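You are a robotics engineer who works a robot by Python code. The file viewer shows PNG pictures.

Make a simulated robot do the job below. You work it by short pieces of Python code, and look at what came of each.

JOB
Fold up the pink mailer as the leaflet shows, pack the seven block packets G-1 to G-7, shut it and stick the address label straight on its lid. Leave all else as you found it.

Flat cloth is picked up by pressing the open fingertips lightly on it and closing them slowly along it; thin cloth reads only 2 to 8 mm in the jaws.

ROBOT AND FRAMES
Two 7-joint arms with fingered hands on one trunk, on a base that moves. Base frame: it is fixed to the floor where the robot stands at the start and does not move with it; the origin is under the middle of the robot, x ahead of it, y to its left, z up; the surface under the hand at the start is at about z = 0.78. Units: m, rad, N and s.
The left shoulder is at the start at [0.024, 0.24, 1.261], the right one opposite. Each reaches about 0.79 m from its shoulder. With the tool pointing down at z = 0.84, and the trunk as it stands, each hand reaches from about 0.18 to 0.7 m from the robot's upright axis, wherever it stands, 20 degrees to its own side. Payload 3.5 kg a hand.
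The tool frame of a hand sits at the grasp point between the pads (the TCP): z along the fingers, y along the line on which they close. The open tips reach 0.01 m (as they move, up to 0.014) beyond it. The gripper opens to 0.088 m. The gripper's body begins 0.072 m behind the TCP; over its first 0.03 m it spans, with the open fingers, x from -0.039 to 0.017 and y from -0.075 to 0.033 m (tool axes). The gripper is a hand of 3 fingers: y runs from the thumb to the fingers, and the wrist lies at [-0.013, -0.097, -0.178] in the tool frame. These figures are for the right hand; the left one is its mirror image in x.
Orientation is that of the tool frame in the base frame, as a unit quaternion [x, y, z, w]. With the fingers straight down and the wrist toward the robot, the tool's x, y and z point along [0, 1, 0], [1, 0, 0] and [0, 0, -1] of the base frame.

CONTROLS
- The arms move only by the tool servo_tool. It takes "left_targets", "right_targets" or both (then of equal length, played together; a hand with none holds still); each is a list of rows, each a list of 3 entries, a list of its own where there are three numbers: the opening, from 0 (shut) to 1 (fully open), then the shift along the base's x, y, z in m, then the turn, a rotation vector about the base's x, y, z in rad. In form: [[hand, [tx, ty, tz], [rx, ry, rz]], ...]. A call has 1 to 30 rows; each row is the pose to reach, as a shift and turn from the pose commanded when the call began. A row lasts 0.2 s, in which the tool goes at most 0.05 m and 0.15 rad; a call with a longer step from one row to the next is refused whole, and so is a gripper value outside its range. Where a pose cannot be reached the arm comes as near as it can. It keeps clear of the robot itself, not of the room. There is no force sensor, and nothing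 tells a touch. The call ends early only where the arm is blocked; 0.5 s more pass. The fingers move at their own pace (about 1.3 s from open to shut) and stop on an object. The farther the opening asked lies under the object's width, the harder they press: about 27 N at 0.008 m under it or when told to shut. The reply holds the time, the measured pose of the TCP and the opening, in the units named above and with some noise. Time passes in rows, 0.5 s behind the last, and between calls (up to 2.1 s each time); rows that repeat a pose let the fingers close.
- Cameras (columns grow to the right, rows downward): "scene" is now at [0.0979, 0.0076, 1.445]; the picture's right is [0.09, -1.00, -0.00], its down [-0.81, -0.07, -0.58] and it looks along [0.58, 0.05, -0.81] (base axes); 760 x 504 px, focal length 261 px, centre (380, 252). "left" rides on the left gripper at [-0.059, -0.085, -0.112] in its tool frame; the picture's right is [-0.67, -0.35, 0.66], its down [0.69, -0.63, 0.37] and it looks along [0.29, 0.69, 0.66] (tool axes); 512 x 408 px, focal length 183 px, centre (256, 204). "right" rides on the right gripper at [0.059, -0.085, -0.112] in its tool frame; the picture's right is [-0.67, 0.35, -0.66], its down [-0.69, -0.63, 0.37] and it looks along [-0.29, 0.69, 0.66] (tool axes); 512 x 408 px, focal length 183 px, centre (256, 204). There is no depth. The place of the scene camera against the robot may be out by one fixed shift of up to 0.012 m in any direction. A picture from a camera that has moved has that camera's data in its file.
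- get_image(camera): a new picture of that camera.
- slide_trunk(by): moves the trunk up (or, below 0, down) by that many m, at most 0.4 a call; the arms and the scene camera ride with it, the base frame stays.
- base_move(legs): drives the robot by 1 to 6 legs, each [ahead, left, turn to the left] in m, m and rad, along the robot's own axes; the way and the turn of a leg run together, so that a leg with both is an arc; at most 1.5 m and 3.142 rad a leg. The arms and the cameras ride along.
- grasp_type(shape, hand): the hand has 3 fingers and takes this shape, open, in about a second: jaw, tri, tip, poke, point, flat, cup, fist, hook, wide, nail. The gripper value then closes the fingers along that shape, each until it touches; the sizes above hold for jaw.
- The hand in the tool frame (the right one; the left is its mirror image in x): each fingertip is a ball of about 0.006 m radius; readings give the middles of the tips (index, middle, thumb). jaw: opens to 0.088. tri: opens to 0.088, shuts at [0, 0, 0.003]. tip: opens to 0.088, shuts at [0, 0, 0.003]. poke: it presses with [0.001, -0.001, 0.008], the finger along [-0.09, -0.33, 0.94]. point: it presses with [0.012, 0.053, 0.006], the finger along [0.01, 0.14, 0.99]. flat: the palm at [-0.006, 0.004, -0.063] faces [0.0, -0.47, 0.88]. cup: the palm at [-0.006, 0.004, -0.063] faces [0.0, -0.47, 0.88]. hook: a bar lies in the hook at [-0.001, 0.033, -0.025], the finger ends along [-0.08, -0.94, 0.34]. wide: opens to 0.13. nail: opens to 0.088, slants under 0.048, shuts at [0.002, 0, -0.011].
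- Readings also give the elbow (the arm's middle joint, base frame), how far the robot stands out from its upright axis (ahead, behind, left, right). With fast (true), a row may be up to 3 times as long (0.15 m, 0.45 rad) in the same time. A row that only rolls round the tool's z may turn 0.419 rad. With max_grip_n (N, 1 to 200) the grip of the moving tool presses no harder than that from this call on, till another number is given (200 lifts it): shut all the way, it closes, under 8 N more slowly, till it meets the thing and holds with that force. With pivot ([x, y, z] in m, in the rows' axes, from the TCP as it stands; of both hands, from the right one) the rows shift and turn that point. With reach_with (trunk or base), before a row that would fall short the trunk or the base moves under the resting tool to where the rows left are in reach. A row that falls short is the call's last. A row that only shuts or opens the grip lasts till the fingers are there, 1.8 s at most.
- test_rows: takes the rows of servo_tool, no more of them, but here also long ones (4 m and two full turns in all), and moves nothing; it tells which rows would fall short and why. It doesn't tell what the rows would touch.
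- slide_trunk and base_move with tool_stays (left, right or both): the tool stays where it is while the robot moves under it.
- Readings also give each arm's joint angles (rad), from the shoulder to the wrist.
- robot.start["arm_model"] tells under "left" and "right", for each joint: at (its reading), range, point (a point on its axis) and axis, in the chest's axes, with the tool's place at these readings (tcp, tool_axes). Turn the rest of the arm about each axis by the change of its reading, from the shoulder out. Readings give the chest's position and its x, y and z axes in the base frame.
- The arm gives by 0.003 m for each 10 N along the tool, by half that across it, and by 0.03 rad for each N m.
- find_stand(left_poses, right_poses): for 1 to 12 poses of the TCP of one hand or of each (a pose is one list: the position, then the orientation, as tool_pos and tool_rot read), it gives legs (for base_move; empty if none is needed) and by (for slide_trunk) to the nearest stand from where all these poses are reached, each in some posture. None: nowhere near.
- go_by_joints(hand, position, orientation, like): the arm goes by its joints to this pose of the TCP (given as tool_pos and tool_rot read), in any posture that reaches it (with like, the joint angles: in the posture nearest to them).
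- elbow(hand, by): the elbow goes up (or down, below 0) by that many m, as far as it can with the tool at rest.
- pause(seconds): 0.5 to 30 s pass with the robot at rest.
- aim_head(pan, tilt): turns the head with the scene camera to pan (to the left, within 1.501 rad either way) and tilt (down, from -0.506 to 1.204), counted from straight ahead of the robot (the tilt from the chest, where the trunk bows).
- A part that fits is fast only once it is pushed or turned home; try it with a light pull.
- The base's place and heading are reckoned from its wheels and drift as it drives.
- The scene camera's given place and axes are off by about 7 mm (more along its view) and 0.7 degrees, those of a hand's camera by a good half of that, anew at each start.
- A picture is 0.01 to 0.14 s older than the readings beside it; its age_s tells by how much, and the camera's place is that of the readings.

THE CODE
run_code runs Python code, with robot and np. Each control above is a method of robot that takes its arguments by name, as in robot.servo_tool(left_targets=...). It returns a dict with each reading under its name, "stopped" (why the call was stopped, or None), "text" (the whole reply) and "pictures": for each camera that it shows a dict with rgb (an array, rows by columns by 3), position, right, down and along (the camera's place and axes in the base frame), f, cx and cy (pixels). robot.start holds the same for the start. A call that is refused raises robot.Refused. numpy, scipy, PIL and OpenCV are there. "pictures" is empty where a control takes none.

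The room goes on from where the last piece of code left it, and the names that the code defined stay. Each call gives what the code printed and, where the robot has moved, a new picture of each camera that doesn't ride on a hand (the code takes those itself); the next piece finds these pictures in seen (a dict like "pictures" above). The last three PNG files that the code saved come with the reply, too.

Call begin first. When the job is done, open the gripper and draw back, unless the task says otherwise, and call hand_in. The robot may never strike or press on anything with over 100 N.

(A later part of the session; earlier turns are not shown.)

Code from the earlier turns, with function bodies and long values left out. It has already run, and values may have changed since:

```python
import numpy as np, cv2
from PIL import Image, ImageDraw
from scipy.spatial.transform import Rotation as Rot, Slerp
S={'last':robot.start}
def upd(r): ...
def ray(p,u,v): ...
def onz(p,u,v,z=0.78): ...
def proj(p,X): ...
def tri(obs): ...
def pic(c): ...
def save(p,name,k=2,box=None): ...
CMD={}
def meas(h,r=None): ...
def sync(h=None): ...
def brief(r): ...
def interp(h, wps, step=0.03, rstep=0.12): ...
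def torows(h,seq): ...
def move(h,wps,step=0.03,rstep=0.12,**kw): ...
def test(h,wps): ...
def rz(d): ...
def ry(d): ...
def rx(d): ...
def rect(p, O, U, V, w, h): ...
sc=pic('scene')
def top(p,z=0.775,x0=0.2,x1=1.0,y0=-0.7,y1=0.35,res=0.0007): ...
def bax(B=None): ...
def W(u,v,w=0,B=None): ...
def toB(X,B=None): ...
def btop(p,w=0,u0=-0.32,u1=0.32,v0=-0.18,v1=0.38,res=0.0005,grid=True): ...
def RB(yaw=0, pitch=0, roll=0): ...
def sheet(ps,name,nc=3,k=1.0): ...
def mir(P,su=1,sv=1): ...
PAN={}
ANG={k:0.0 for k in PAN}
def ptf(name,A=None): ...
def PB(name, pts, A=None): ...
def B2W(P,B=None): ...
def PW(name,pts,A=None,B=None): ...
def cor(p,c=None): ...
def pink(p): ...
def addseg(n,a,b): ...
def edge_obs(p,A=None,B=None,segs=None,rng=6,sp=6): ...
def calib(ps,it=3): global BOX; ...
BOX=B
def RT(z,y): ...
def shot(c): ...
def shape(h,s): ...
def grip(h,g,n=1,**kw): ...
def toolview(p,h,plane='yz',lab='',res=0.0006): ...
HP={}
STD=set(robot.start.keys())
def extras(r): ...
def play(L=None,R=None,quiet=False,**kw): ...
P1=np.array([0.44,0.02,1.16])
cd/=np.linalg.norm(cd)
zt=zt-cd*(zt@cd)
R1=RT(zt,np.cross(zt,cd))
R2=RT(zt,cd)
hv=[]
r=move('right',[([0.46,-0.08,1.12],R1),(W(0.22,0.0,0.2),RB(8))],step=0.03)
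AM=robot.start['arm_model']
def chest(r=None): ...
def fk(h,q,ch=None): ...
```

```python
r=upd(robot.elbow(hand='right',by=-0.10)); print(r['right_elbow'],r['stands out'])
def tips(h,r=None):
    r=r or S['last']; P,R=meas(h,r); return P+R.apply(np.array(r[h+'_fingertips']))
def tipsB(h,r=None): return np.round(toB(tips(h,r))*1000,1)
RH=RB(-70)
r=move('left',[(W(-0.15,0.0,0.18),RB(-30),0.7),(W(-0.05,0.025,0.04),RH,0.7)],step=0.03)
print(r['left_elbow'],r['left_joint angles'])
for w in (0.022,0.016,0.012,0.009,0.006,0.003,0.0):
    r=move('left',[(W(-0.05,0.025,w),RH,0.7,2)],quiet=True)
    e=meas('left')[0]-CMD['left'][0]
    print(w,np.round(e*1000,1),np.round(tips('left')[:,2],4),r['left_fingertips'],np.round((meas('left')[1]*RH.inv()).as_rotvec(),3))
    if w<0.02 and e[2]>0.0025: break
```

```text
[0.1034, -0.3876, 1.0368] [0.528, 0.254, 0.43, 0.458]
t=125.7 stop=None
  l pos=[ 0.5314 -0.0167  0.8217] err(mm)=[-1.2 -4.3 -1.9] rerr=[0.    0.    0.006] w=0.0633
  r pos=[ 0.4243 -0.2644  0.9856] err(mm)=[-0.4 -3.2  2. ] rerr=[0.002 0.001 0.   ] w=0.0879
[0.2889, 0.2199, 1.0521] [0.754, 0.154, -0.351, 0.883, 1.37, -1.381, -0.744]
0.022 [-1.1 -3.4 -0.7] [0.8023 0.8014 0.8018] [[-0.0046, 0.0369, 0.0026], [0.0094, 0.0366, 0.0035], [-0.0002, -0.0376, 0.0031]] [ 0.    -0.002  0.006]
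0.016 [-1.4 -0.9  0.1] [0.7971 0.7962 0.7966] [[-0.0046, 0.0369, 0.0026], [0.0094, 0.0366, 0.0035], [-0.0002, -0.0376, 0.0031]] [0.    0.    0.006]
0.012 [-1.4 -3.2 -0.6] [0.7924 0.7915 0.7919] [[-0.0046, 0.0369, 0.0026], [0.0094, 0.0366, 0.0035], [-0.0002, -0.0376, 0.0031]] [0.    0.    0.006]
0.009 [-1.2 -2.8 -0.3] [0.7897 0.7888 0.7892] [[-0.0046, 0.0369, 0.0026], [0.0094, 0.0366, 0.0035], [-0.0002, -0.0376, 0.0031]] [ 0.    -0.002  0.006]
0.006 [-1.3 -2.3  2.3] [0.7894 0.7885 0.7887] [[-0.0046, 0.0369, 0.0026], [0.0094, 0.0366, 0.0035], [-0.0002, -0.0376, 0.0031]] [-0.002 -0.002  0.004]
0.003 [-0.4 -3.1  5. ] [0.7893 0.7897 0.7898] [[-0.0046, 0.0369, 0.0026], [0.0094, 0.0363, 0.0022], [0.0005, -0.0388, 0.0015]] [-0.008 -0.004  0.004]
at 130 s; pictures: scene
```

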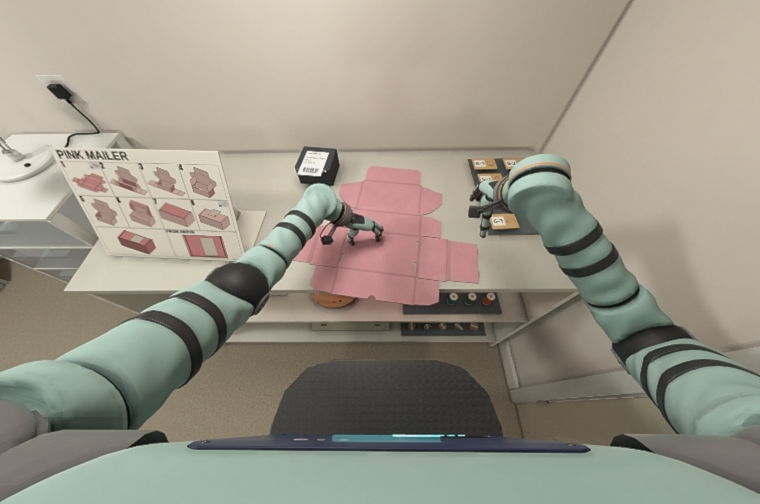

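```python
BOX['c'][2]=0.7833
r=move('left',[(W(-0.05,0.025,0.0055),RH,0.7,2)])
def lerp3(g,a,b,c): # values at g=0,0.3,1
    a,b,c=map(np.array,(a,b,c)); return a+(b-a)*g/0.3 if g<0.3 else b+(c-b)*(g-0.3)/0.7
def fingers(s,g):
    I0=(5,30,-66);M0=(-12,30,-66);T0=(0,-18,-80)
    if s=='jaw':
        y=6.5+43.5*g
        I=[I0,lerp3(g,(5,20,-26),(5,35,-26),(5,44,-26)),(5,y,3)];M=[M0,lerp3(g,(-11,32,-25),(-11,46,-26),(-11,58,-30)),lerp3(g,(-10,17,-3),(-10,33,-4),(-10,58,-8)),(-9,y,3)]
        T=[T0,lerp3(g,(0,-22,-41),(0,-30,-42),(0,-35,-41)),lerp3(g,(0,-14,-12),(0,-26,-12),(0,-46,-14)),(0,-y,2)]
    elif s=='flat':
        I=[I0,(8,58,-44),(10,80,-18)];M=[M0,(-11,63,-42),(-9,87,-15)];T=[T0,(20,10,-62),(34,47,-39)]
    elif s=='point':
        I=[I0,(8,42,-27),(11,51,1)];M=[M0,(-11,25,-22),(-8,-6,-46)];T=[T0,(8,-8,-38),(14,12,-21),(15,27,-23)]
    elif s=='poke':
        I=[I0,(3,15,-26),(1,1,3)];M=[M0,(-11,31,-23),(-8,5,-18),(-7,-3,-40)];T=[T0,(3,-36,-42),(5,-14,-19),(5,-3,-35)]
    elif s=='wide':
        y=6.5+64*g
        I=[I0,(5,30+30*g,-32-10*g),(5,y,3-15*g)];M=[M0,(-11,36+32*g,-30-14*g),(-9,y,3-15*g)];T=[T0,(0,-22-14*g,-43),(0,-y,2-14*g)]
    return dict(index=I,middle=M,thumb=T)
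def spheres(h,P,R,s='jaw',g=1):
    out=[];lab=[]
    def chain(n,pts,r0,r1=None,sp=5):
        r1=r1 or r0;pts=[np.array(p,float) for p in pts];L=[]
        for a,b in zip(pts[:-1],pts[1:]):
            m=max(1,int(np.linalg.norm(b-a)/sp)); L+=[a+(b-a)*i/m for i in range(m)]
        L.append(pts[-1])
        for i,p in enumerate(L):
            out.append([*p,r0+(r1-r0)*i/max(1,len(L)-1)]); lab.append(n+('_tip' if n in('index','middle','thumb') and i>=len(L)-3 else ''))
    F=fingers(s,g); chain('index',F['index'],7,6); chain('middle',F['middle'],7,6); chain('thumb',F['thumb'][:2],11,9); lab[-3:]=['thumb']*3; chain('thumb',F['thumb'][1:],7,6)
    chain('palm',[(3,24,-72),(-2,-10,-92),(-4,-42,-104)],12,13); chain('palm',[(-14,24,-72),(-22,-10,-92),(-25,-42,-104)],12,13)
    chain('flange',[(-13,-52,-119),(-13,-64,-134)],34); chain('wrist',[(-13,-97,-178),(-13,-98,-179)],58)
    chain('camera',[(15,-65,-118),(50,-85,-120)],8); chain('camera',[(60,-88,-117),(62,-92,-122)],19)
    A=np.array(out)/1000
    if h=='left': A[:,0]*=-1
    return P+R.apply(A[:,:3]),A[:,3],np.array(lab)
from matplotlib.path import Path as MPath
def pdist(name,X,A=None):
    T=ptf(name,A); Q=(toB(X)-T[:3,3])@T[:3,:3]*1000; poly=np.array(PAN[name][3],float)
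    ins=MPath(poly).contains_points(Q[:,:2]); a=poly;b=np.roll(poly,-1,0);d=b-a
    t=np.clip(((Q[:,None,:2]-a)*d).sum(2)/(d*d).sum(1),0,1); e=np.linalg.norm(Q[:,None,:2]-a-t[...,None]*d,axis=2).min(1); e[ins]=0
    return np.sqrt(e**2+(Q[:,2]+0.8)**2)/1000-0.0008
TY=-10.1; TV=np.array([np.cos(np.radians(TY)),np.sin(np.radians(TY)),0]); TU=np.array([TV[1],-TV[0],0])
TEDGE=0.381; TZ=0.7815
def clear(h,P,R,s='jaw',g=1,A=None,other=None,th=0.008):
    X,rad,lab=spheres(h,P,R,s,g); res={}
    ds={n:pdist(n,X,A)-rad for n in PAN}
    dv=np.maximum(TEDGE-X@TV,0); dz=np.maximum(np.maximum(X[:,2]-TZ,TZ-0.025-X[:,2]),0); ds['table']=np.hypot(dv,dz)-rad
    if other is not None:
        Y,r2,_=other; ds['other']=(np.linalg.norm(X[:,None]-Y[None],axis=2)-r2[None]).min(1)-rad
    for n,d in ds.items():
        for l in np.unique(lab[d<th]): res[(n,str(l))]=round(float(d[lab==l].min()*1000))
    return res
def cursph(h): return spheres(h,CMD[h][0],CMD[h][1],S['last'][h+'_shape'],CMD[h][2])
def at(h,R,tip,X):
    t=np.array(tip,float)/1000
    if h=='left': t=t*[-1,1,1]
    return np.array(X)-R.apply(t)
def overlay(p,A=None,k=2,hands=False,names=None):
    im=Image.fromarray(p['rgb']).resize((int(p['rgb'].shape[1]*k),int(p['rgb'].shape[0]*k)),Image.LANCZOS); d=ImageDraw.Draw(im)
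    for n in names or PAN:
        P=np.array(PAN[n][3]+[PAN[n][3][0]],float); P=np.concatenate([a+np.linspace(0,1,8)[:,None]*(b-a) for a,b in zip(P[:-1],P[1:])])
        X=PW(n,P,A); ok=(X-p['position'])@p['along']>0.02; uv=proj(p,X)*k
        for i in range(len(uv)-1):
            if ok[i] and ok[i+1]: d.line([*uv[i],*uv[i+1]],fill=(0,60,255))
    return im
sc=shot('scene')
for u,v in [(100,291.5),(300,291.5),(500,291.5),(595,291.5)]: X=onz(sc,u,v,TZ); print(X,X@TV,X@TU)
Rf=RB(30,5); FT=(-9,87,-15)
for a in (-22,0,20,45,70,90,110,130):
    A=dict(ANG,front=max(a,0)); X=PW('front',(70,-69.7-62,-7.5),dict(ANG,front=a))[0]
    print(a,np.round(toB(X)*1000),clear('right',at('right',Rf,FT,X),Rf,'flat',1,A,cursph('left')),clear('left',*CMD['left'][:2],'jaw',0.7,A))
overlay(sc).save('a.png')
```

```text
t=131.1 stop=None
  l pos=[ 0.5318 -0.0158  0.7941] err(mm)=[-0.8 -3.4  5.3] rerr=[-0.012 -0.006 -0.002] w=0.0629
  r pos=[ 0.4214 -0.264   0.9858] err(mm)=[-3.3 -2.8  2.2] rerr=[ 0.001 -0.002  0.002] w=0.0879
Traceback (most recent call last):
  File "code19", line 38, in <module>
    from matplotlib.path import Path as MPath
ModuleNotFoundError: No module named 'matplotlib'
at 131 s; pictures: scene
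```

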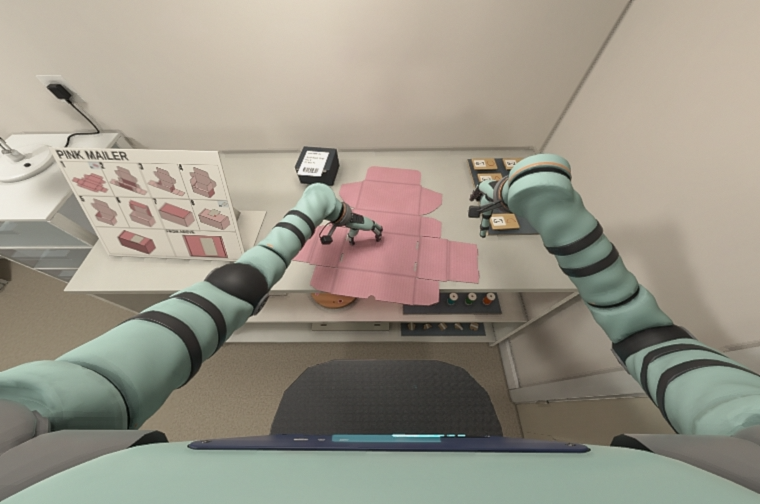

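```python
print(tips('left')[:,2],S['last']['left_fingertips'])
def inpoly(poly,Q):
    a=poly;b=np.roll(poly,-1,0); x=Q[:,0:1];y=Q[:,1:2]
    with np.errstate(divide='ignore',invalid='ignore'):
        c=((a[:,1]>y)!=(b[:,1]>y))&(x<(b[:,0]-a[:,0])*(y-a[:,1])/(b[:,1]-a[:,1])+a[:,0])
    return c.sum(1)%2==1
def pdist(name,X,A=None):
    T=ptf(name,A); Q=(toB(X)-T[:3,3])@T[:3,:3]*1000; poly=np.array(PAN[name][3],float)
    ins=inpoly(poly,Q[:,:2]); a=poly;b=np.roll(poly,-1,0);d=b-a
    t=np.clip(((Q[:,None,:2]-a)*d).sum(2)/(d*d).sum(1),0,1); e=np.linalg.norm(Q[:,None,:2]-a-t[...,None]*d,axis=2).min(1); e[ins]=0
    return np.sqrt(e**2+(Q[:,2]+0.8)**2)/1000-0.0008
TY=-10.1; TV=np.array([np.cos(np.radians(TY)),np.sin(np.radians(TY)),0]); TU=np.array([TV[1],-TV[0],0])
TEDGE=0.381; TZ=0.7815
def clear(h,P,R,s='jaw',g=1,A=None,other=None,th=0.008):
    X,rad,lab=spheres(h,P,R,s,g); res={}
    ds={n:pdist(n,X,A)-rad for n in PAN}
    dv=np.maximum(TEDGE-X@TV,0); dz=np.maximum(np.maximum(X[:,2]-TZ,TZ-0.025-X[:,2]),0); ds['table']=np.hypot(dv,dz)-rad
    if other is not None:
        Y,r2,_=other; ds['other']=(np.linalg.norm(X[:,None]-Y[None],axis=2)-r2[None]).min(1)-rad
    for n,d in ds.items():
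        for l in np.unique(lab[d<th]): res[n+':'+str(l)]=round(float(d[lab==l].min()*1000))
    return res
def cursph(h): return spheres(h,CMD[h][0],CMD[h][1],S['last'][h+'_shape'],CMD[h][2])
def at(h,R,tip,X):
    t=np.array(tip,float)/1000
    if h=='left': t=t*[-1,1,1]
    return np.array(X)-R.apply(t)
def overlay(p,A=None,k=2,names=None):
    im=Image.fromarray(p['rgb']).resize((int(p['rgb'].shape[1]*k),int(p['rgb'].shape[0]*k)),Image.LANCZOS); d=ImageDraw.Draw(im)
    for n in names or PAN:
        P=np.array(PAN[n][3]+[PAN[n][3][0]],float); P=np.concatenate([a+np.linspace(0,1,8)[:,None]*(b-a) for a,b in zip(P[:-1],P[1:])])
        X=PW(n,P,A); ok=(X-p['position'])@p['along']>0.02; uv=proj(p,X)*k
        for i in range(len(uv)-1):
            if ok[i] and ok[i+1]: d.line([*uv[i],*uv[i+1]],fill=(0,60,255))
    return im
sc=shot('scene')
for u,v in [(100,291.5),(300,291.5),(500,291.5),(595,291.5)]: X=onz(sc,u,v,TZ); print(X,X@TV,X@TU)
Rf=RB(30,5); FT=(-9,87,-15)
for a in (-22,0,20,45,70,90,110,130):
    A=dict(ANG,front=max(a,0)); X=PW('front',(70,-69.7-62,-7.5),dict(ANG,front=a))[0]
    print(a,np.round(toB(X)*1000),clear('right',at('right',Rf,FT,X),Rf,'flat',1,A,cursph('left')),clear('left',*CMD['left'][:2],'jaw',0.7,A))
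overlay(sc).save('a.png'); save(shot('left'),'b',2)
```

```text
[0.7919 0.7899 0.7902] [[-0.0046, 0.0369, 0.0026], [0.0081, 0.0377, 0.0047], [-0.0001, -0.0374, 0.0034]]
[0.5024 0.7307 0.7815] 0.3664690352993654 -0.8074745203421293
[0.4067 0.1839 0.7815] 0.3681690522614442 -0.2523723412725775
[ 0.3135 -0.3491  0.7815] 0.36982612645097995 0.28870784440183217
[ 0.27   -0.5976  0.7815] 0.3705986607455209 0.5409614864956648
-22 [  70. -124.  -30.] {'front:index': 1, 'front:middle': -5} {'base:index_tip': -4, 'base:middle_tip': -4, 'base:thumb_tip': -3, 'table:index_tip': -2, 'table:middle_tip': -2, 'table:thumb_tip': -1}
0 [  70. -132.   -7.] {'front:index': 3, 'front:index_tip': -7, 'front:middle': -3, 'front:middle_tip': -7} {'base:index_tip': -4, 'base:middle_tip': -4, 'base:thumb_tip': -3, 'table:index_tip': -2, 'table:middle_tip': -2, 'table:thumb_tip': -1}
20 [  70. -131.   14.] {'front:index': 2, 'front:index_tip': 0, 'front:middle': -7, 'front:middle_tip': -5} {'base:index_tip': -4, 'base:middle_tip': -4, 'base:thumb_tip': -3, 'table:index_tip': -2, 'table:middle_tip': -2, 'table:thumb_tip': -1}
45 [  70. -119.   39.] {'front:middle': -2, 'front:middle_tip': -1} {'base:index_tip': -4, 'base:middle_tip': -4, 'base:thumb_tip': -3, 'table:index_tip': -2, 'table:middle_tip': -2, 'table:thumb_tip': -1}
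70 [ 70. -98.  56.] {'front:middle': 5, 'front:middle_tip': 0} {'base:index_tip': -4, 'base:middle_tip': -4, 'base:thumb_tip': -3, 'table:index_tip': -2, 'table:middle_tip': -2, 'table:thumb_tip': -1}
90 [ 70. -77.  62.] {'front:middle_tip': 0} {'base:index_tip': -4, 'base:middle_tip': -4, 'base:thumb_tip': -3, 'table:index_tip': -2, 'table:middle_tip': -2, 'table:thumb_tip': -1}
110 [ 70. -56.  61.] {'front:middle_tip': 0} {'base:index_tip': -4, 'base:middle_tip': -4, 'base:thumb_tip': -3, 'table:index_tip': -2, 'table:middle_tip': -2, 'table:thumb_tip': -1}
130 [ 70. -36.  52.] {'front:middle_tip': 0} {'base:index_tip': -4, 'base:middle_tip': -4, 'base:thumb_tip': -3, 'table:index_tip': -2, 'table:middle_tip': -2, 'table:thumb_tip': -1}
at 131 s; pictures: a.png, b.png
```

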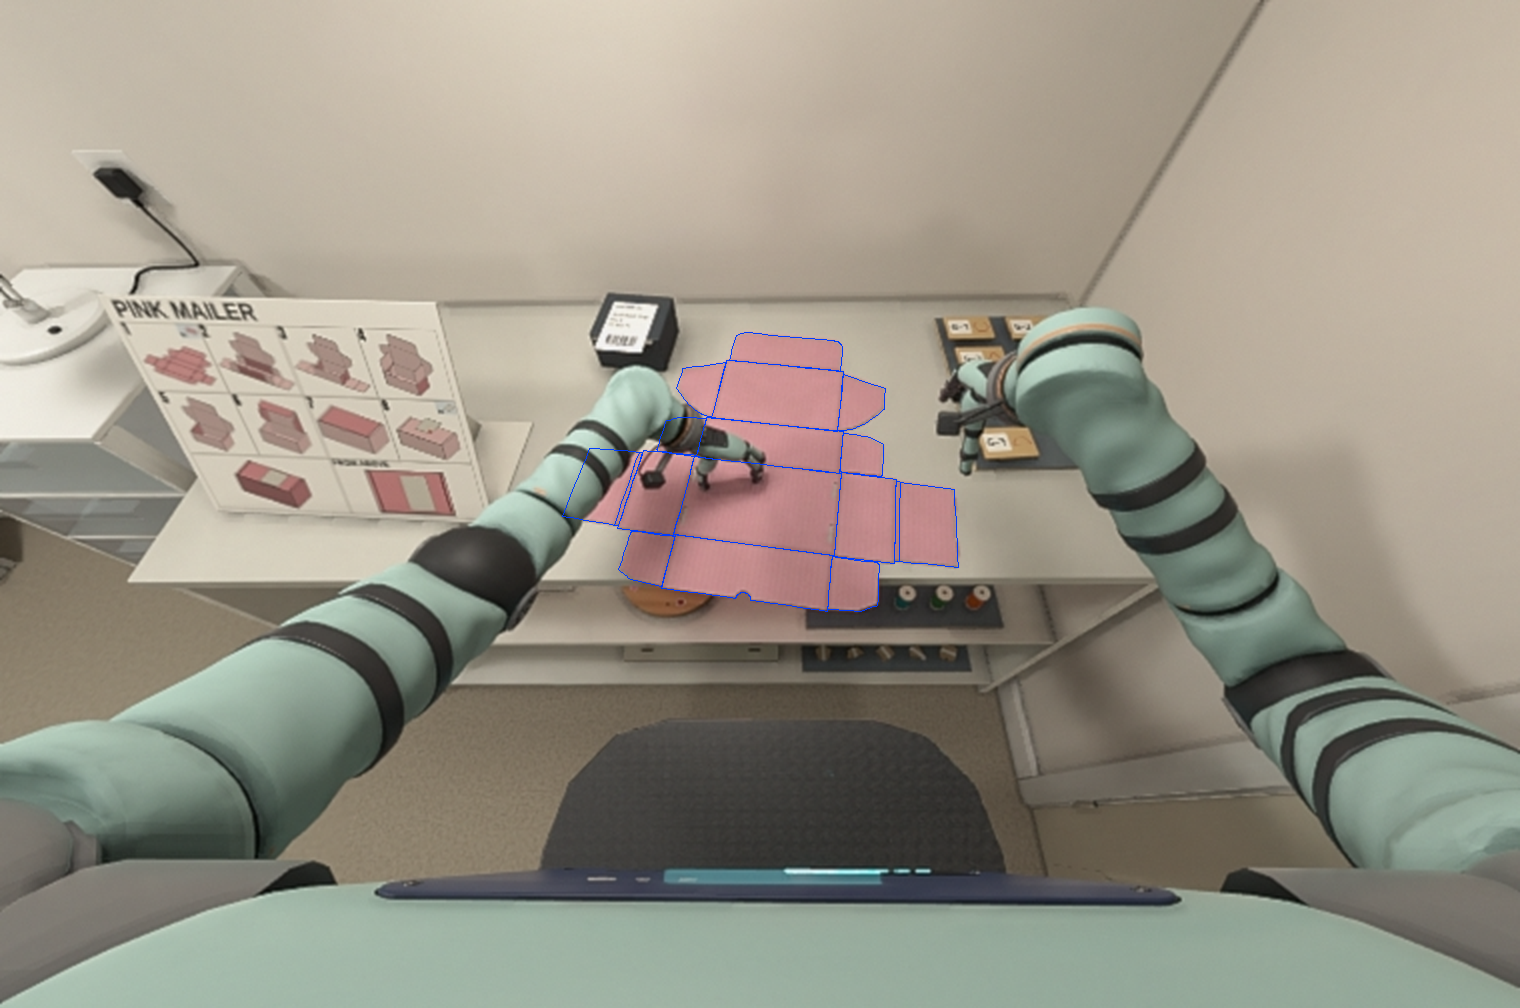

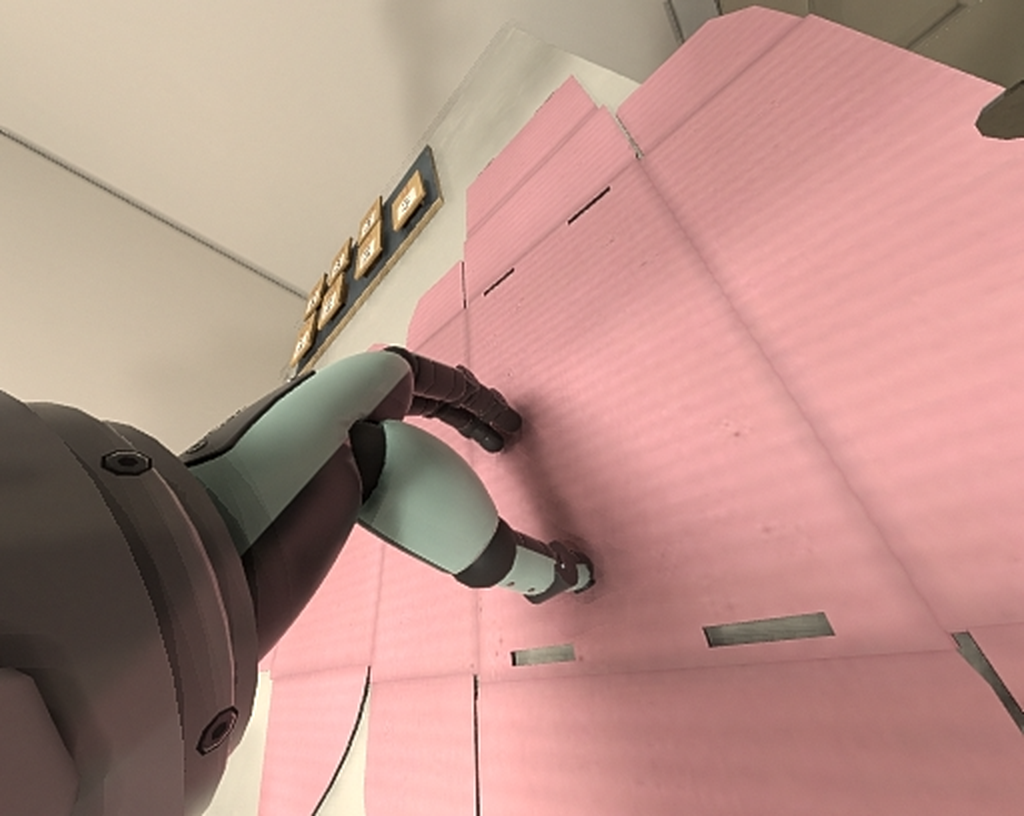

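```python
TEDGE=0.369
Rf=RB(55,20)
def arc(name,pt,angs,A=None):
    return [PW(name,pt,dict(A or ANG,**{name:a}))[0] for a in angs]
pre=[W(0.10,-0.20,0.08),W(0.09,-0.185,-0.03)]
angs=[-27,-10,5,20,35,50,65,80,95]
path=arc('front',(60,-69.7-66,-7.5),angs)
for a,X in [(0,pre[0]),(0,pre[1])]+list(zip(angs,path)):
    print(a,np.round(toB(X)*1000),clear('right',at('right',Rf,FT,X),Rf,'flat',1,dict(ANG,front=max(a,0)),cursph('left')))
r=test('right',[(at('right',Rf,FT,X),Rf) for X in pre+path])
```

```text
0 [ 100. -200.   80.] {}
0 [  90. -185.  -30.] {}
-27 [  60. -125.  -37.] {'front:middle': 4, 'eFR:middle': 6, 'eFR:palm': 6, 'table:middle_tip': 6}
-10 [  60. -133.  -19.] {'front:index': 6, 'front:index_tip': 7, 'front:middle': -6, 'front:middle_tip': 6, 'eFR:middle': 8}
5 [  60. -136.   -2.] {'front:index': 5, 'front:index_tip': 2, 'front:middle': -7, 'front:middle_tip': -5}
20 [  60. -134.   16.] {'front:index_tip': 6, 'front:middle': -6, 'front:middle_tip': -3}
35 [  60. -128.   32.] {'front:middle': -4, 'front:middle_tip': -2}
50 [  60. -118.   46.] {'front:middle': 0, 'front:middle_tip': 0}
65 [  60. -104.   57.] {'front:middle': 3, 'front:middle_tip': 0}
80 [ 60. -89.  64.] {'front:middle': 5, 'front:middle_tip': 0}
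95 [ 60. -71.  66.] {'front:middle': 7, 'front:middle_tip': 0}
every row is in reach
right fingertips at the last pose, as now bent (base frame): [[0.374, -0.096, 0.822], [0.383, -0.106, 0.821], [0.301, -0.157, 0.789]]
at 131 s; pictures: scene
```

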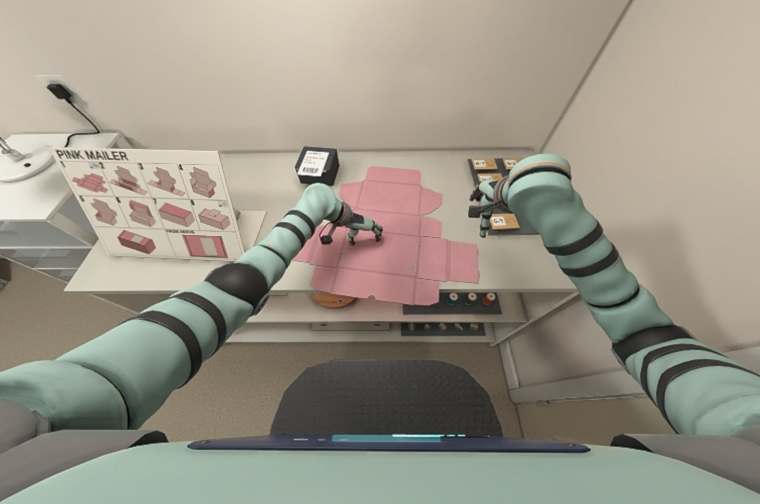

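```python
shape('right','flat')
def tipmove(h,R,tip,Xs,step=0.02,g=None,**kw): return move(h,[(at(h,R,tip,X),R,g) for X in Xs],step=step,**kw)
r=tipmove('right',Rf,FT,[pre[0]],step=0.03); print(r['right_elbow'],r['stands out'],r['right_fingertips'])
r=tipmove('right',Rf,FT,[W(0.09,-0.185,-0.035),W(0.062,-0.134,-0.035)]); print(r['right_elbow'],r['stands out'],tipsB('right'))
p1=shot('right')
r=tipmove('right',Rf,FT,arc('front',(60,-69.7-66,-7.5),[-10,-3,5,12,20,28,35,42,50]),step=0.01); print(tipsB('right'))
sheet([p1,shot('right'),shot('left')],'a',3)
```

```text
t=134.7 stop=None
  l pos=[ 0.5321 -0.0159  0.7938] err(mm)=[-0.5 -3.5  5. ] rerr=[-0.008 -0.006  0.004] w=0.0609
  r pos=[ 0.2031 -0.1268  0.8216] err(mm)=[-2.3 -3.3  2.2] rerr=[-0.005  0.001  0.004] w=0.0807
[-0.1157, -0.4086, 1.0449] [0.571, 0.254, 0.304, 0.518] [[0.0092, 0.0811, -0.0211], [-0.0099, 0.0892, -0.0162], [0.0343, 0.0477, -0.0405]]
  extra: {'right hand out of reach, approached as far as the arm can': "row 8 (row 8: the arm would meet the robot's body; short by 0.013 m and 0.0 rad)"}
!! at rows 0 .. 9
t=137.5 stop=None
  l pos=[ 0.5323 -0.0159  0.7938] err(mm)=[-0.3 -3.5  5. ] rerr=[-0.008 -0.006  0.004] w=0.0609
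  r pos=[ 0.2474 -0.1152  0.7076] err(mm)=[-32.5  -7.2   3.2] rerr=[-0.002  0.002  0.001] w=0.0807
Traceback (most recent call last):
  File "code22", line 5, in <module>
    r=tipmove('right',Rf,FT,[W(0.09,-0.185,-0.035),W(0.062,-0.134,-0.035)]); print(r['right_elbow'],r['stands out'],tipsB('right'))
  File "code22", line 3, in tipmove
    def tipmove(h,R,tip,Xs,step=0.02,g=None,**kw): return move(h,[(at(h,R,tip,X),R,g) for X in Xs],step=step,**kw)
                                                          ~~~~^^^^^^^^^^^^^^^^^^^^^^^^^^^^^^^^^^^^^^^^^^^^^^^^^^^^
  File "code3", line 56, in move
    return play(L=s if h=='left' else None,R=s if h=='right' else None,**kw)
  File "code16", line 23, in play
    raise RuntimeError('move ended short')
RuntimeError: move ended short
at 138 s; pictures: scene
```

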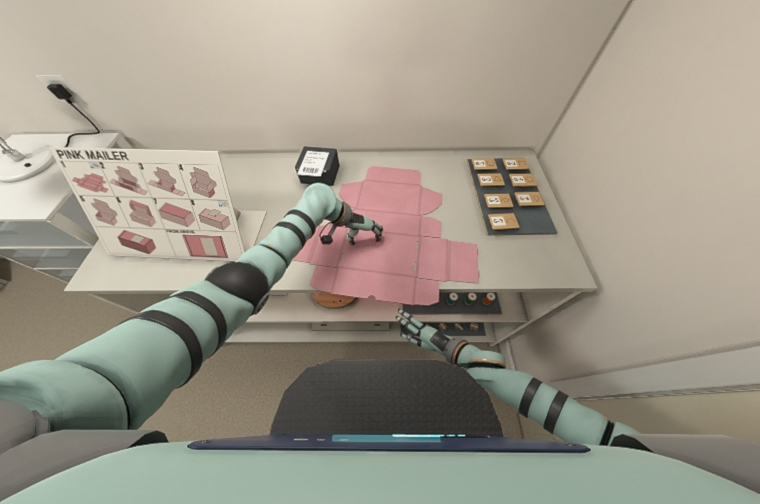

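```python
print(tipsB('right'),S['last']['right_elbow'],S['last']['right_joint angles'])
Rf=RB(62,18)
ws=[(at('right',Rf,FT,X),Rf) for X in [W(0.072,-0.136,-0.032)]+arc('front',(70,-69.7-66,-7.5),[-10,5,20,50])]
for a,w in zip([0,0,5,20,50],ws): print(clear('right',*w,'flat',1,dict(ANG,front=a)))
def testseq(h,seq):
    ok=True
    if len(seq)>30: seq=[seq[int(i)] for i in np.linspace(0,len(seq)-1,30)]
    r=robot.test_rows(**{h+'_targets':torows(h,seq)}); t=r['text'].split('\n'); print('test',h,':',' | '.join(x for x in t if 'fingertips at' not in x)); return 'every row is in reach' in r['text']
ok=testseq('right',interp('right',ws,0.01))
```

```text
[[  74.6 -182.   -28.3]
 [  77.9 -161.   -30.2]
 [  91.4 -224.3  -21.4]] [-0.0615, -0.3623, 0.9926] [-0.079, 0.581, -0.901, 1.628, 0.052, -0.133, 0.312]
{'front:middle': 2, 'eFR:middle': 3}
{'front:index': 4, 'front:index_tip': 6, 'front:middle': -7, 'front:middle_tip': 6, 'eFR:middle': -1}
{'front:index': 4, 'front:index_tip': 1, 'front:middle': -6, 'front:middle_tip': -5, 'eFR:middle': 8}
{'front:index': 7, 'front:index_tip': 6, 'front:middle': -6, 'front:middle_tip': -4, 'eFR:middle': 6}
{'front:middle': -2, 'front:middle_tip': -1}
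test right : every row is in reach
at 138 s; pictures: scene
```

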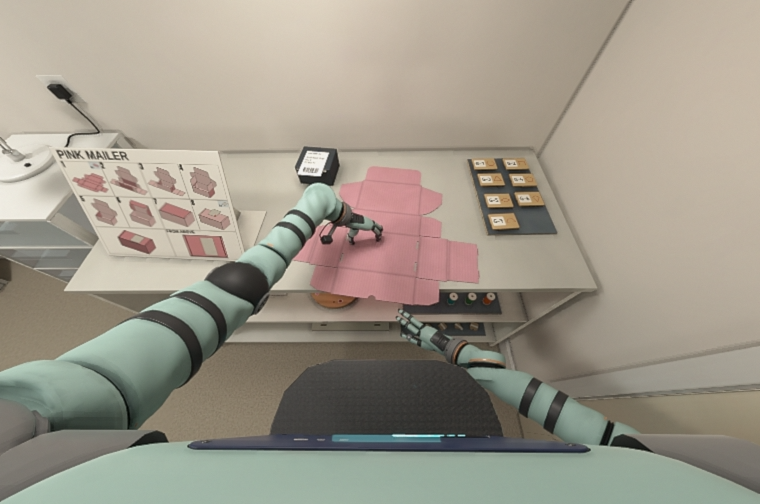

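```python
Rf=RB(55,20)
r=tipmove('right',Rf,FT,[W(0.060,-0.134,-0.032)],step=0.01); print(tipsB('right'))
p1=shot('right')
r=tipmove('right',Rf,FT,arc('front',(55,-69.7-66,-7.5),[-17,-10,-3,5,12,20,28,35,42,50]),step=0.01); print(tipsB('right'))
sheet([p1,shot('right'),shot('left')],'a',3)
```

```text
t=138.8 stop=None
  l pos=[ 0.5327 -0.0153  0.7925] err(mm)=[ 0.1 -2.9  3.7] rerr=[-0.008 -0.006  0.002] w=0.061
  r pos=[ 0.2795 -0.1073  0.707 ] err(mm)=[-1.1 -1.2 -0.4] rerr=[-0.004  0.003  0.001] w=0.0807
[[  57.  -153.9  -29.1]
 [  60.3 -132.9  -30.9]
 [  73.8 -196.2  -22.1]]
t=141.3 stop=None
  l pos=[ 0.5326 -0.0154  0.7954] err(mm)=[-0.  -3.   6.6] rerr=[ 0.008 -0.006  0.006] w=0.0605
  r pos=[ 0.2969 -0.108   0.7827] err(mm)=[-0.5 -1.6 -2.5] rerr=[-0.006  0.004  0.004] w=0.0807
[[  52.1 -137.3   46.5]
 [  55.1 -117.8   42.8]
 [  68.9 -179.6   53.5]]
at 141 s; pictures: scene, a.png
```

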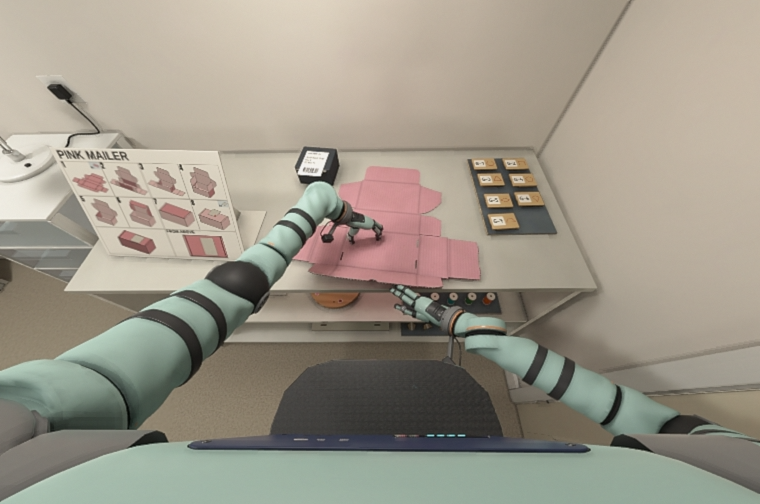

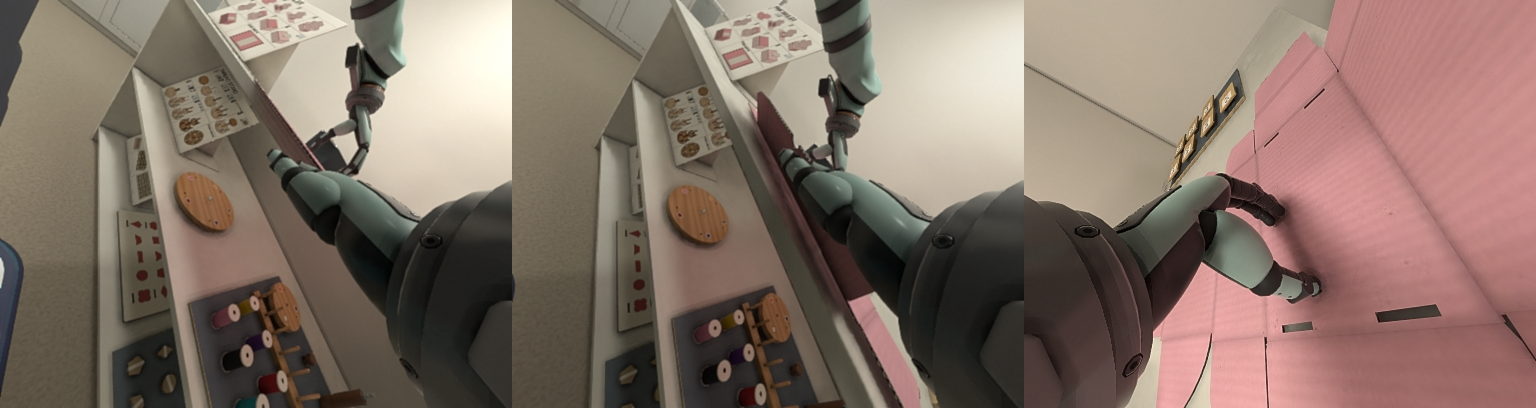

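```python
sc=shot('scene'); pl=shot('left')
overlay(sc,dict(ANG,front=52),4).crop((1100,600,2100,1350)).save('a.png'); overlay(pl,dict(ANG,front=52),2).save('b.png'); print(tipsB('left'))
```

```text
[[-11.   34.4   9.2]
 [-15.   47.    8.6]
 [-82.6  13.   10.6]]
at 141 s; pictures: a.png, b.png
```

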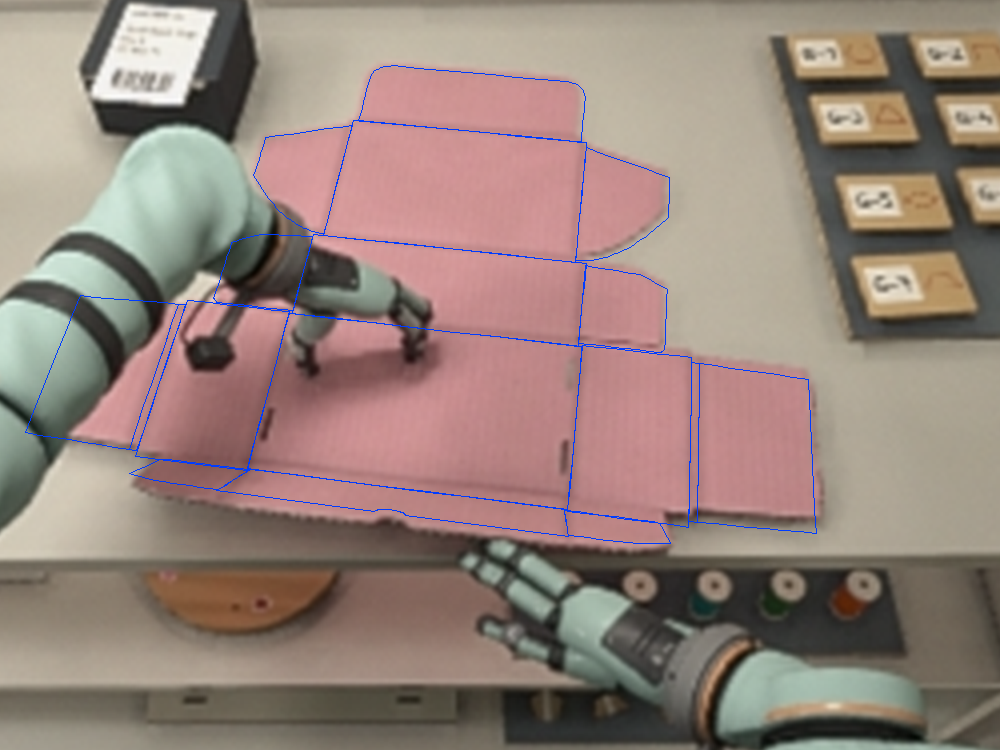

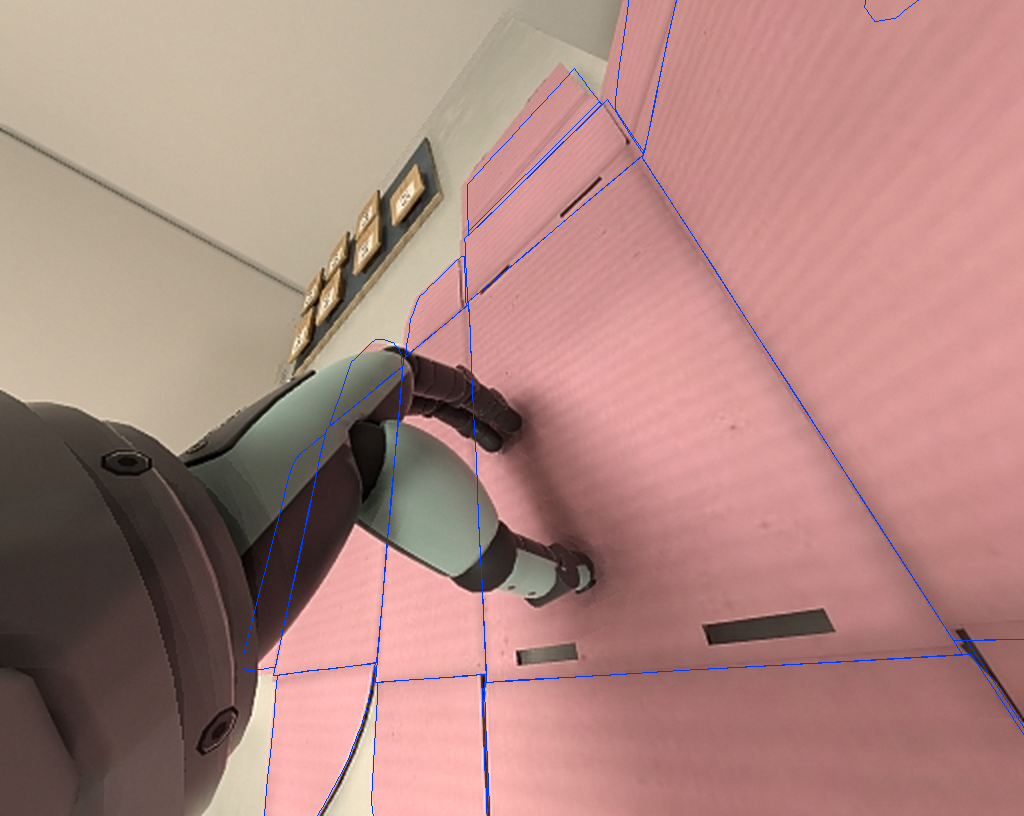

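```python
r=tipmove('right',Rf,FT,arc('front',(45,-69.7-66,-7.5),[58,66,74,82,90,95,100,100]),step=0.01); print(tipsB('right'),tipsB('left'))
s1=shot('scene'); l1=shot('left')
r=tipmove('right',Rf,FT,[W(0.045,-0.10,0.066),W(0.06,-0.17,0.066)],step=0.01); print(tipsB('right'),tipsB('left'))
s2=shot('scene'); l2=shot('left'); r2=shot('right')
sheet([np.array(overlay(s1,dict(ANG,front=100),4).crop((1100,650,2100,1300))),np.array(overlay(s2,dict(ANG,front=70),4).crop((1100,650,2100,1300)))],'a',1)
sheet([np.array(overlay(l2,dict(ANG,front=70),1.5)),np.array(overlay(r2,dict(ANG,front=70),1.5))],'b',2)
```

```text
t=143.6 stop=None
  l pos=[ 0.533  -0.0134  0.7938] err(mm)=[ 0.4 -1.   5. ] rerr=[-0.004 -0.006  0.004] w=0.0576
  r pos=[ 0.3501 -0.1141  0.8051] err(mm)=[-0.1 -0.9 -0.6] rerr=[-0.002 -0.003  0.005] w=0.0807
[[  41.5  -85.2   69.4]
 [  44.   -64.6   70.8]
 [  58.4 -127.5   76.1]] [[-16.5  32.8   6.5]
 [-18.6  46.8   7.9]
 [-81.5  13.3   7.6]]
t=146.5 stop=None
  l pos=[ 0.533  -0.0135  0.7938] err(mm)=[ 0.4 -1.1  5. ] rerr=[-0.002 -0.006  0.002] w=0.0589
  r pos=[ 0.2467 -0.097   0.8045] err(mm)=[ 0.4 -2.1 -0.9] rerr=[-0.004  0.002 -0.001] w=0.0807
[[  57.5 -188.2   68.5]
 [  61.  -168.4   66.1]
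 [  74.2 -230.6   75.4]] [[-15.9  32.4   7.2]
 [-18.5  46.8   7.8]
 [-82.4  13.2   7.9]]
at 147 s; pictures: scene, a.png, b.png
```

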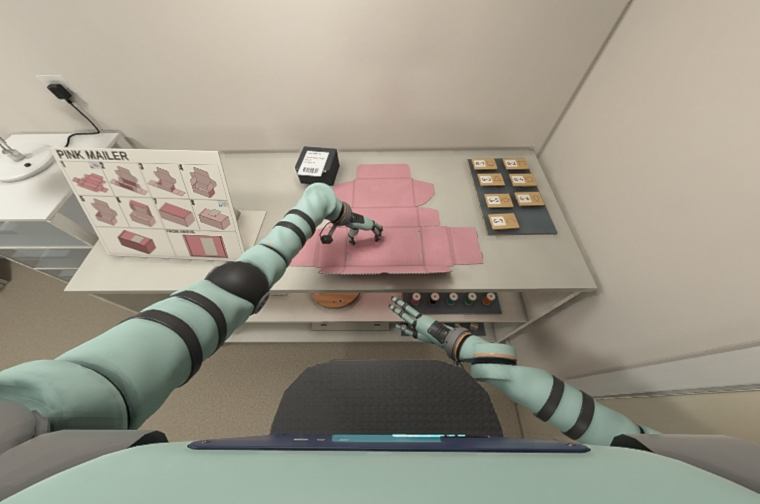

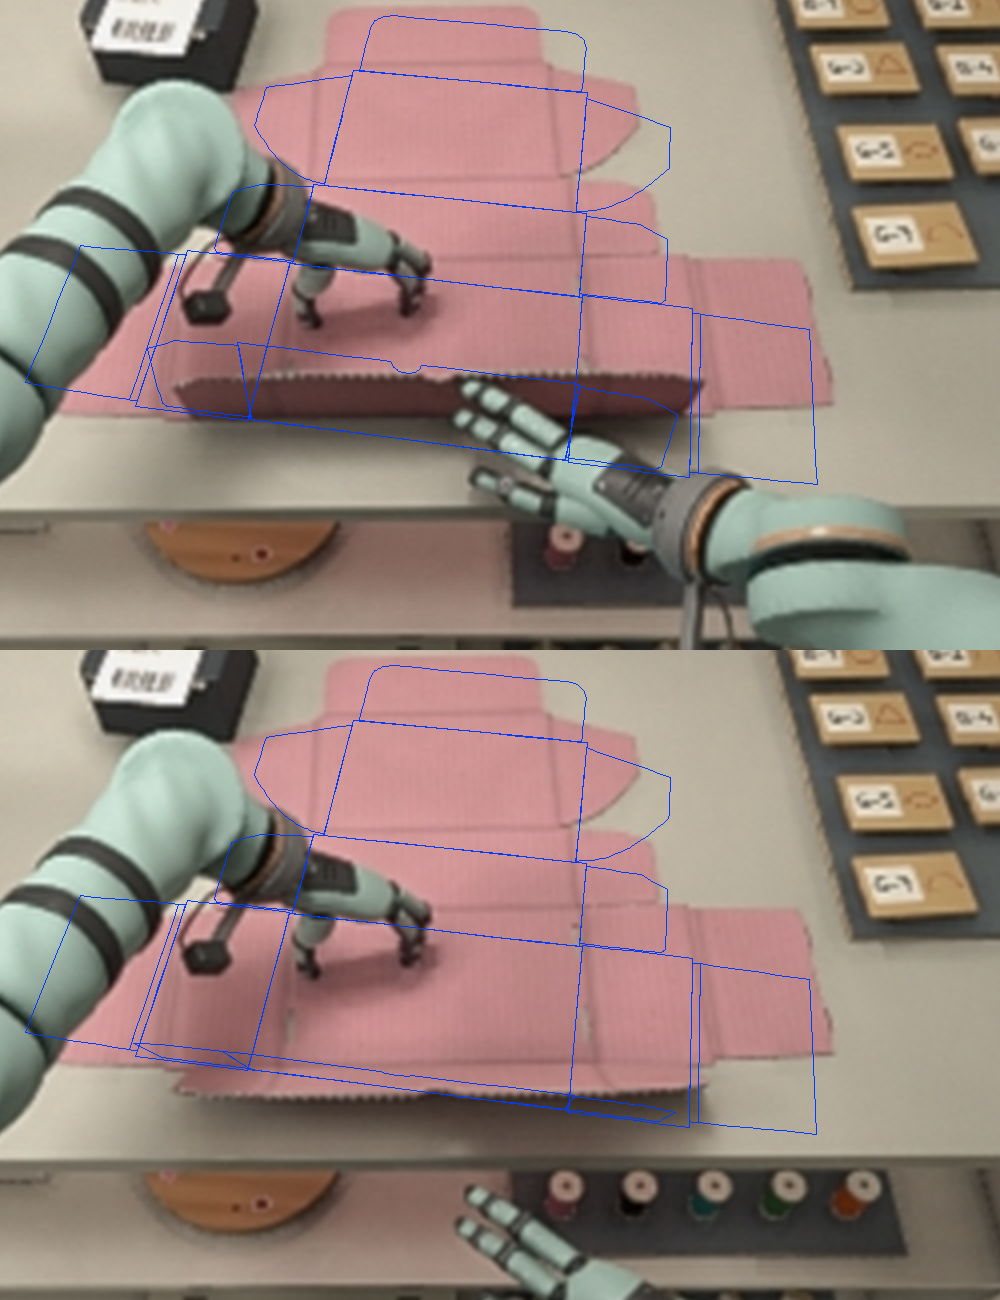

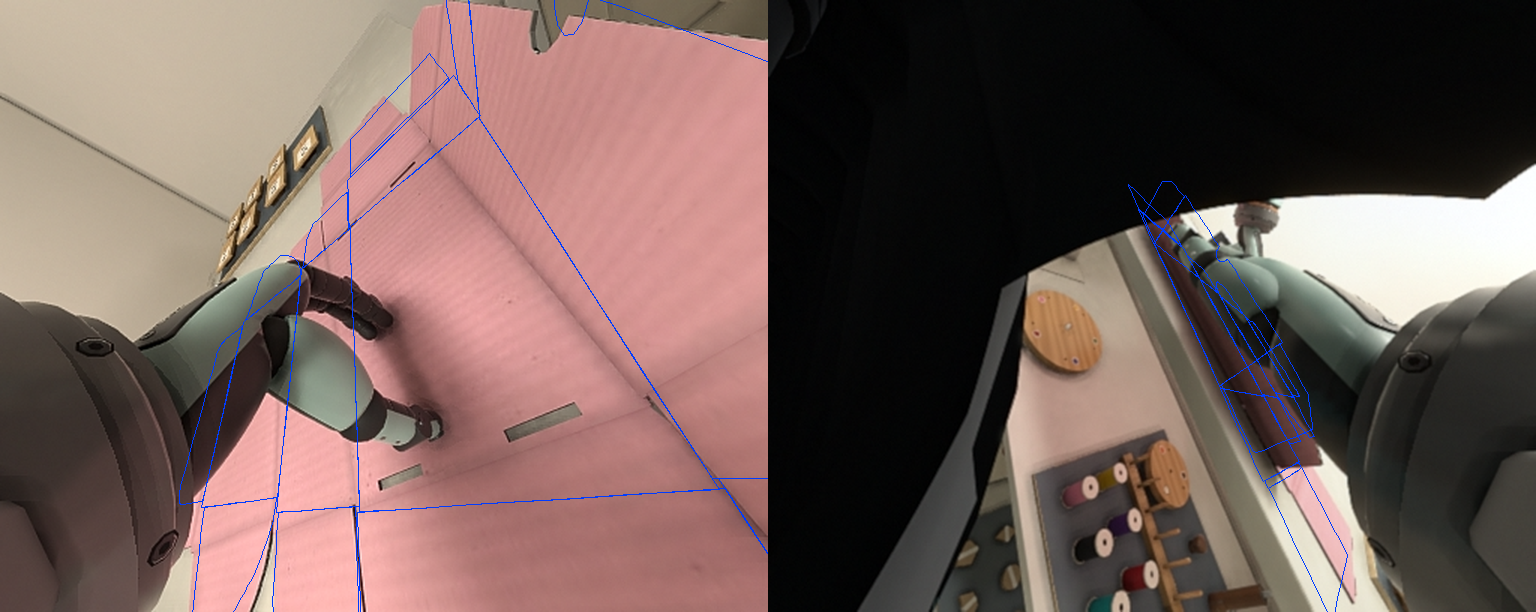

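```python
def raw(h,d,n=2,g=None):
    g=CMD[h][2] if g is None else g
    r=upd(robot.servo_tool(**{h+'_targets':[[g,list(map(float,d)),[0,0,0]]]*n})); CMD[h][0]=CMD[h][0]+np.array(d)
    print(d,'z',r[h+'_tool_pos'][2],'err',np.round((meas(h)[0]-CMD[h][0])*1000,1),'tips w',tipsB(h)[:,2],'chest',r['chest position'],extras(r),r['stopped'])
raw('left',[0,0,0]); raw('left',[0,0,-0.002]); raw('left',[0,0,-0.002]); raw('left',[0,0,0]); raw('left',[0,0,0.001]); raw('left',[0,0,0.001]); raw('left',[0,0,-0.005]); raw('left',[0,0,0]);raw('left',[0,0,0.001]); raw('left',[0,0,0.001])
```

```text
[0, 0, 0] z 0.7938 err [ 0.5 -1.2  5. ] tips w [7.2 7.8 7.9] chest [-0.0159, 0.0227, 1.2602] {} None
[0, 0, -0.002] z 0.7937 err [ 0.3 -1.3  6.9] tips w [7.2 7.8 7.8] chest [-0.0171, 0.0224, 1.2614] {} None
[0, 0, -0.002] z 0.7929 err [-0.5 -3.   8.1] tips w [6.6 7.1 6.9] chest [-0.0175, 0.0221, 1.26] {} None
[0, 0, 0] z 0.7929 err [-0.5 -3.1  8.1] tips w [6.6 7.2 6.8] chest [-0.0173, 0.0221, 1.26] {} None
[0, 0, 0.001] z 0.7929 err [-0.5 -2.9  7.1] tips w [6.7 7.1 6.8] chest [-0.017, 0.022, 1.2599] {} None
[0, 0, 0.001] z 0.7929 err [-0.4 -3.   6.1] tips w [5.4 7.1 6.8] chest [-0.0146, 0.0229, 1.2607] {} None
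[0, 0, -0.005] z 0.7928 err [-0.3 -3.4 11. ] tips w [5.5 7.  7.5] chest [-0.0182, 0.0234, 1.2609] {} None
[0, 0, 0] z 0.7928 err [-0.4 -3.4 11. ] tips w [5.5 7.  7.5] chest [-0.0183, 0.0233, 1.2609] {} None
[0, 0, 0.001] z 0.7922 err [ 0.1 -4.5  9.4] tips w [4.9 6.4 6.9] chest [-0.0178, 0.0234, 1.2608] {} None
[0, 0, 0.001] z 0.7922 err [ 0.2 -4.3  8.4] tips w [4.9 6.4 4.9] chest [-0.0178, 0.023, 1.261] {} None
at 152 s; pictures: scene
```

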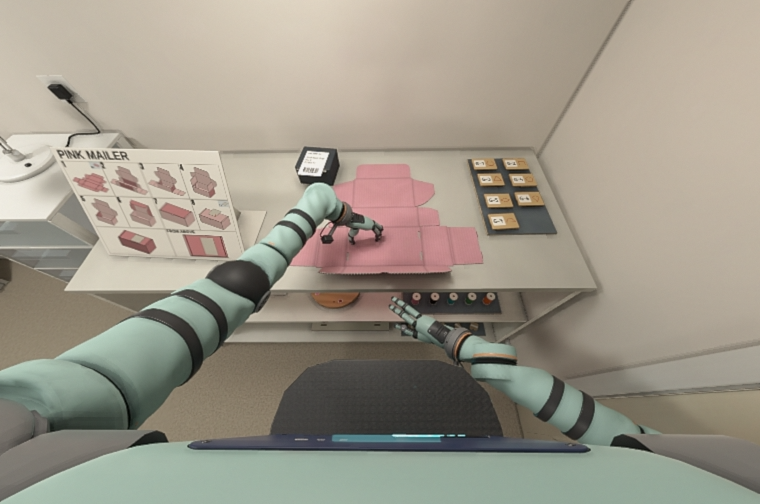

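```python
for i in range(8): raw('left',[0,0,0.002])
print(S['last']['left_fingertips'])
```

```text
[0, 0, 0.002] z 0.7922 err [ 0.2 -4.1  6.4] tips w [4.9 6.4 4.9] chest [-0.0175, 0.023, 1.261] {} None
[0, 0, 0.002] z 0.7929 err [-0.  -1.9  5.1] tips w [5.4 6.9 6.7] chest [-0.0148, 0.0222, 1.26] {} None
[0, 0, 0.002] z 0.793 err [-0.5 -1.6  3.2] tips w [5.  7.  6.8] chest [-0.0141, 0.0214, 1.2604] {} None
[0, 0, 0.002] z 0.7934 err [-0.7 -1.4  1.6] tips w [6.7 6.3 6.7] chest [-0.014, 0.0213, 1.2605] {} None
[0, 0, 0.002] z 0.7957 err [-0.6 -2.3  1.9] tips w [8.9 9.6 9.1] chest [-0.0139, 0.0213, 1.2605] {} None
[0, 0, 0.002] z 0.7957 err [-1.2 -1.9 -0.1] tips w [9.  9.7 9. ] chest [-0.0139, 0.0213, 1.2605] {} None
[0, 0, 0.002] z 0.7997 err [-0.5 -0.7  1.9] tips w [13.  13.7 13. ] chest [-0.0139, 0.0214, 1.2605] {} None
[0, 0, 0.002] z 0.8 err [-0.7 -1.1  0.2] tips w [13.3 14.  13.3] chest [-0.0139, 0.0213, 1.2605] {} None
[[-0.0058, 0.0375, 0.0035], [0.0087, 0.0369, 0.0028], [0.0007, -0.0373, 0.0033]]
at 157 s; pictures: scene
```

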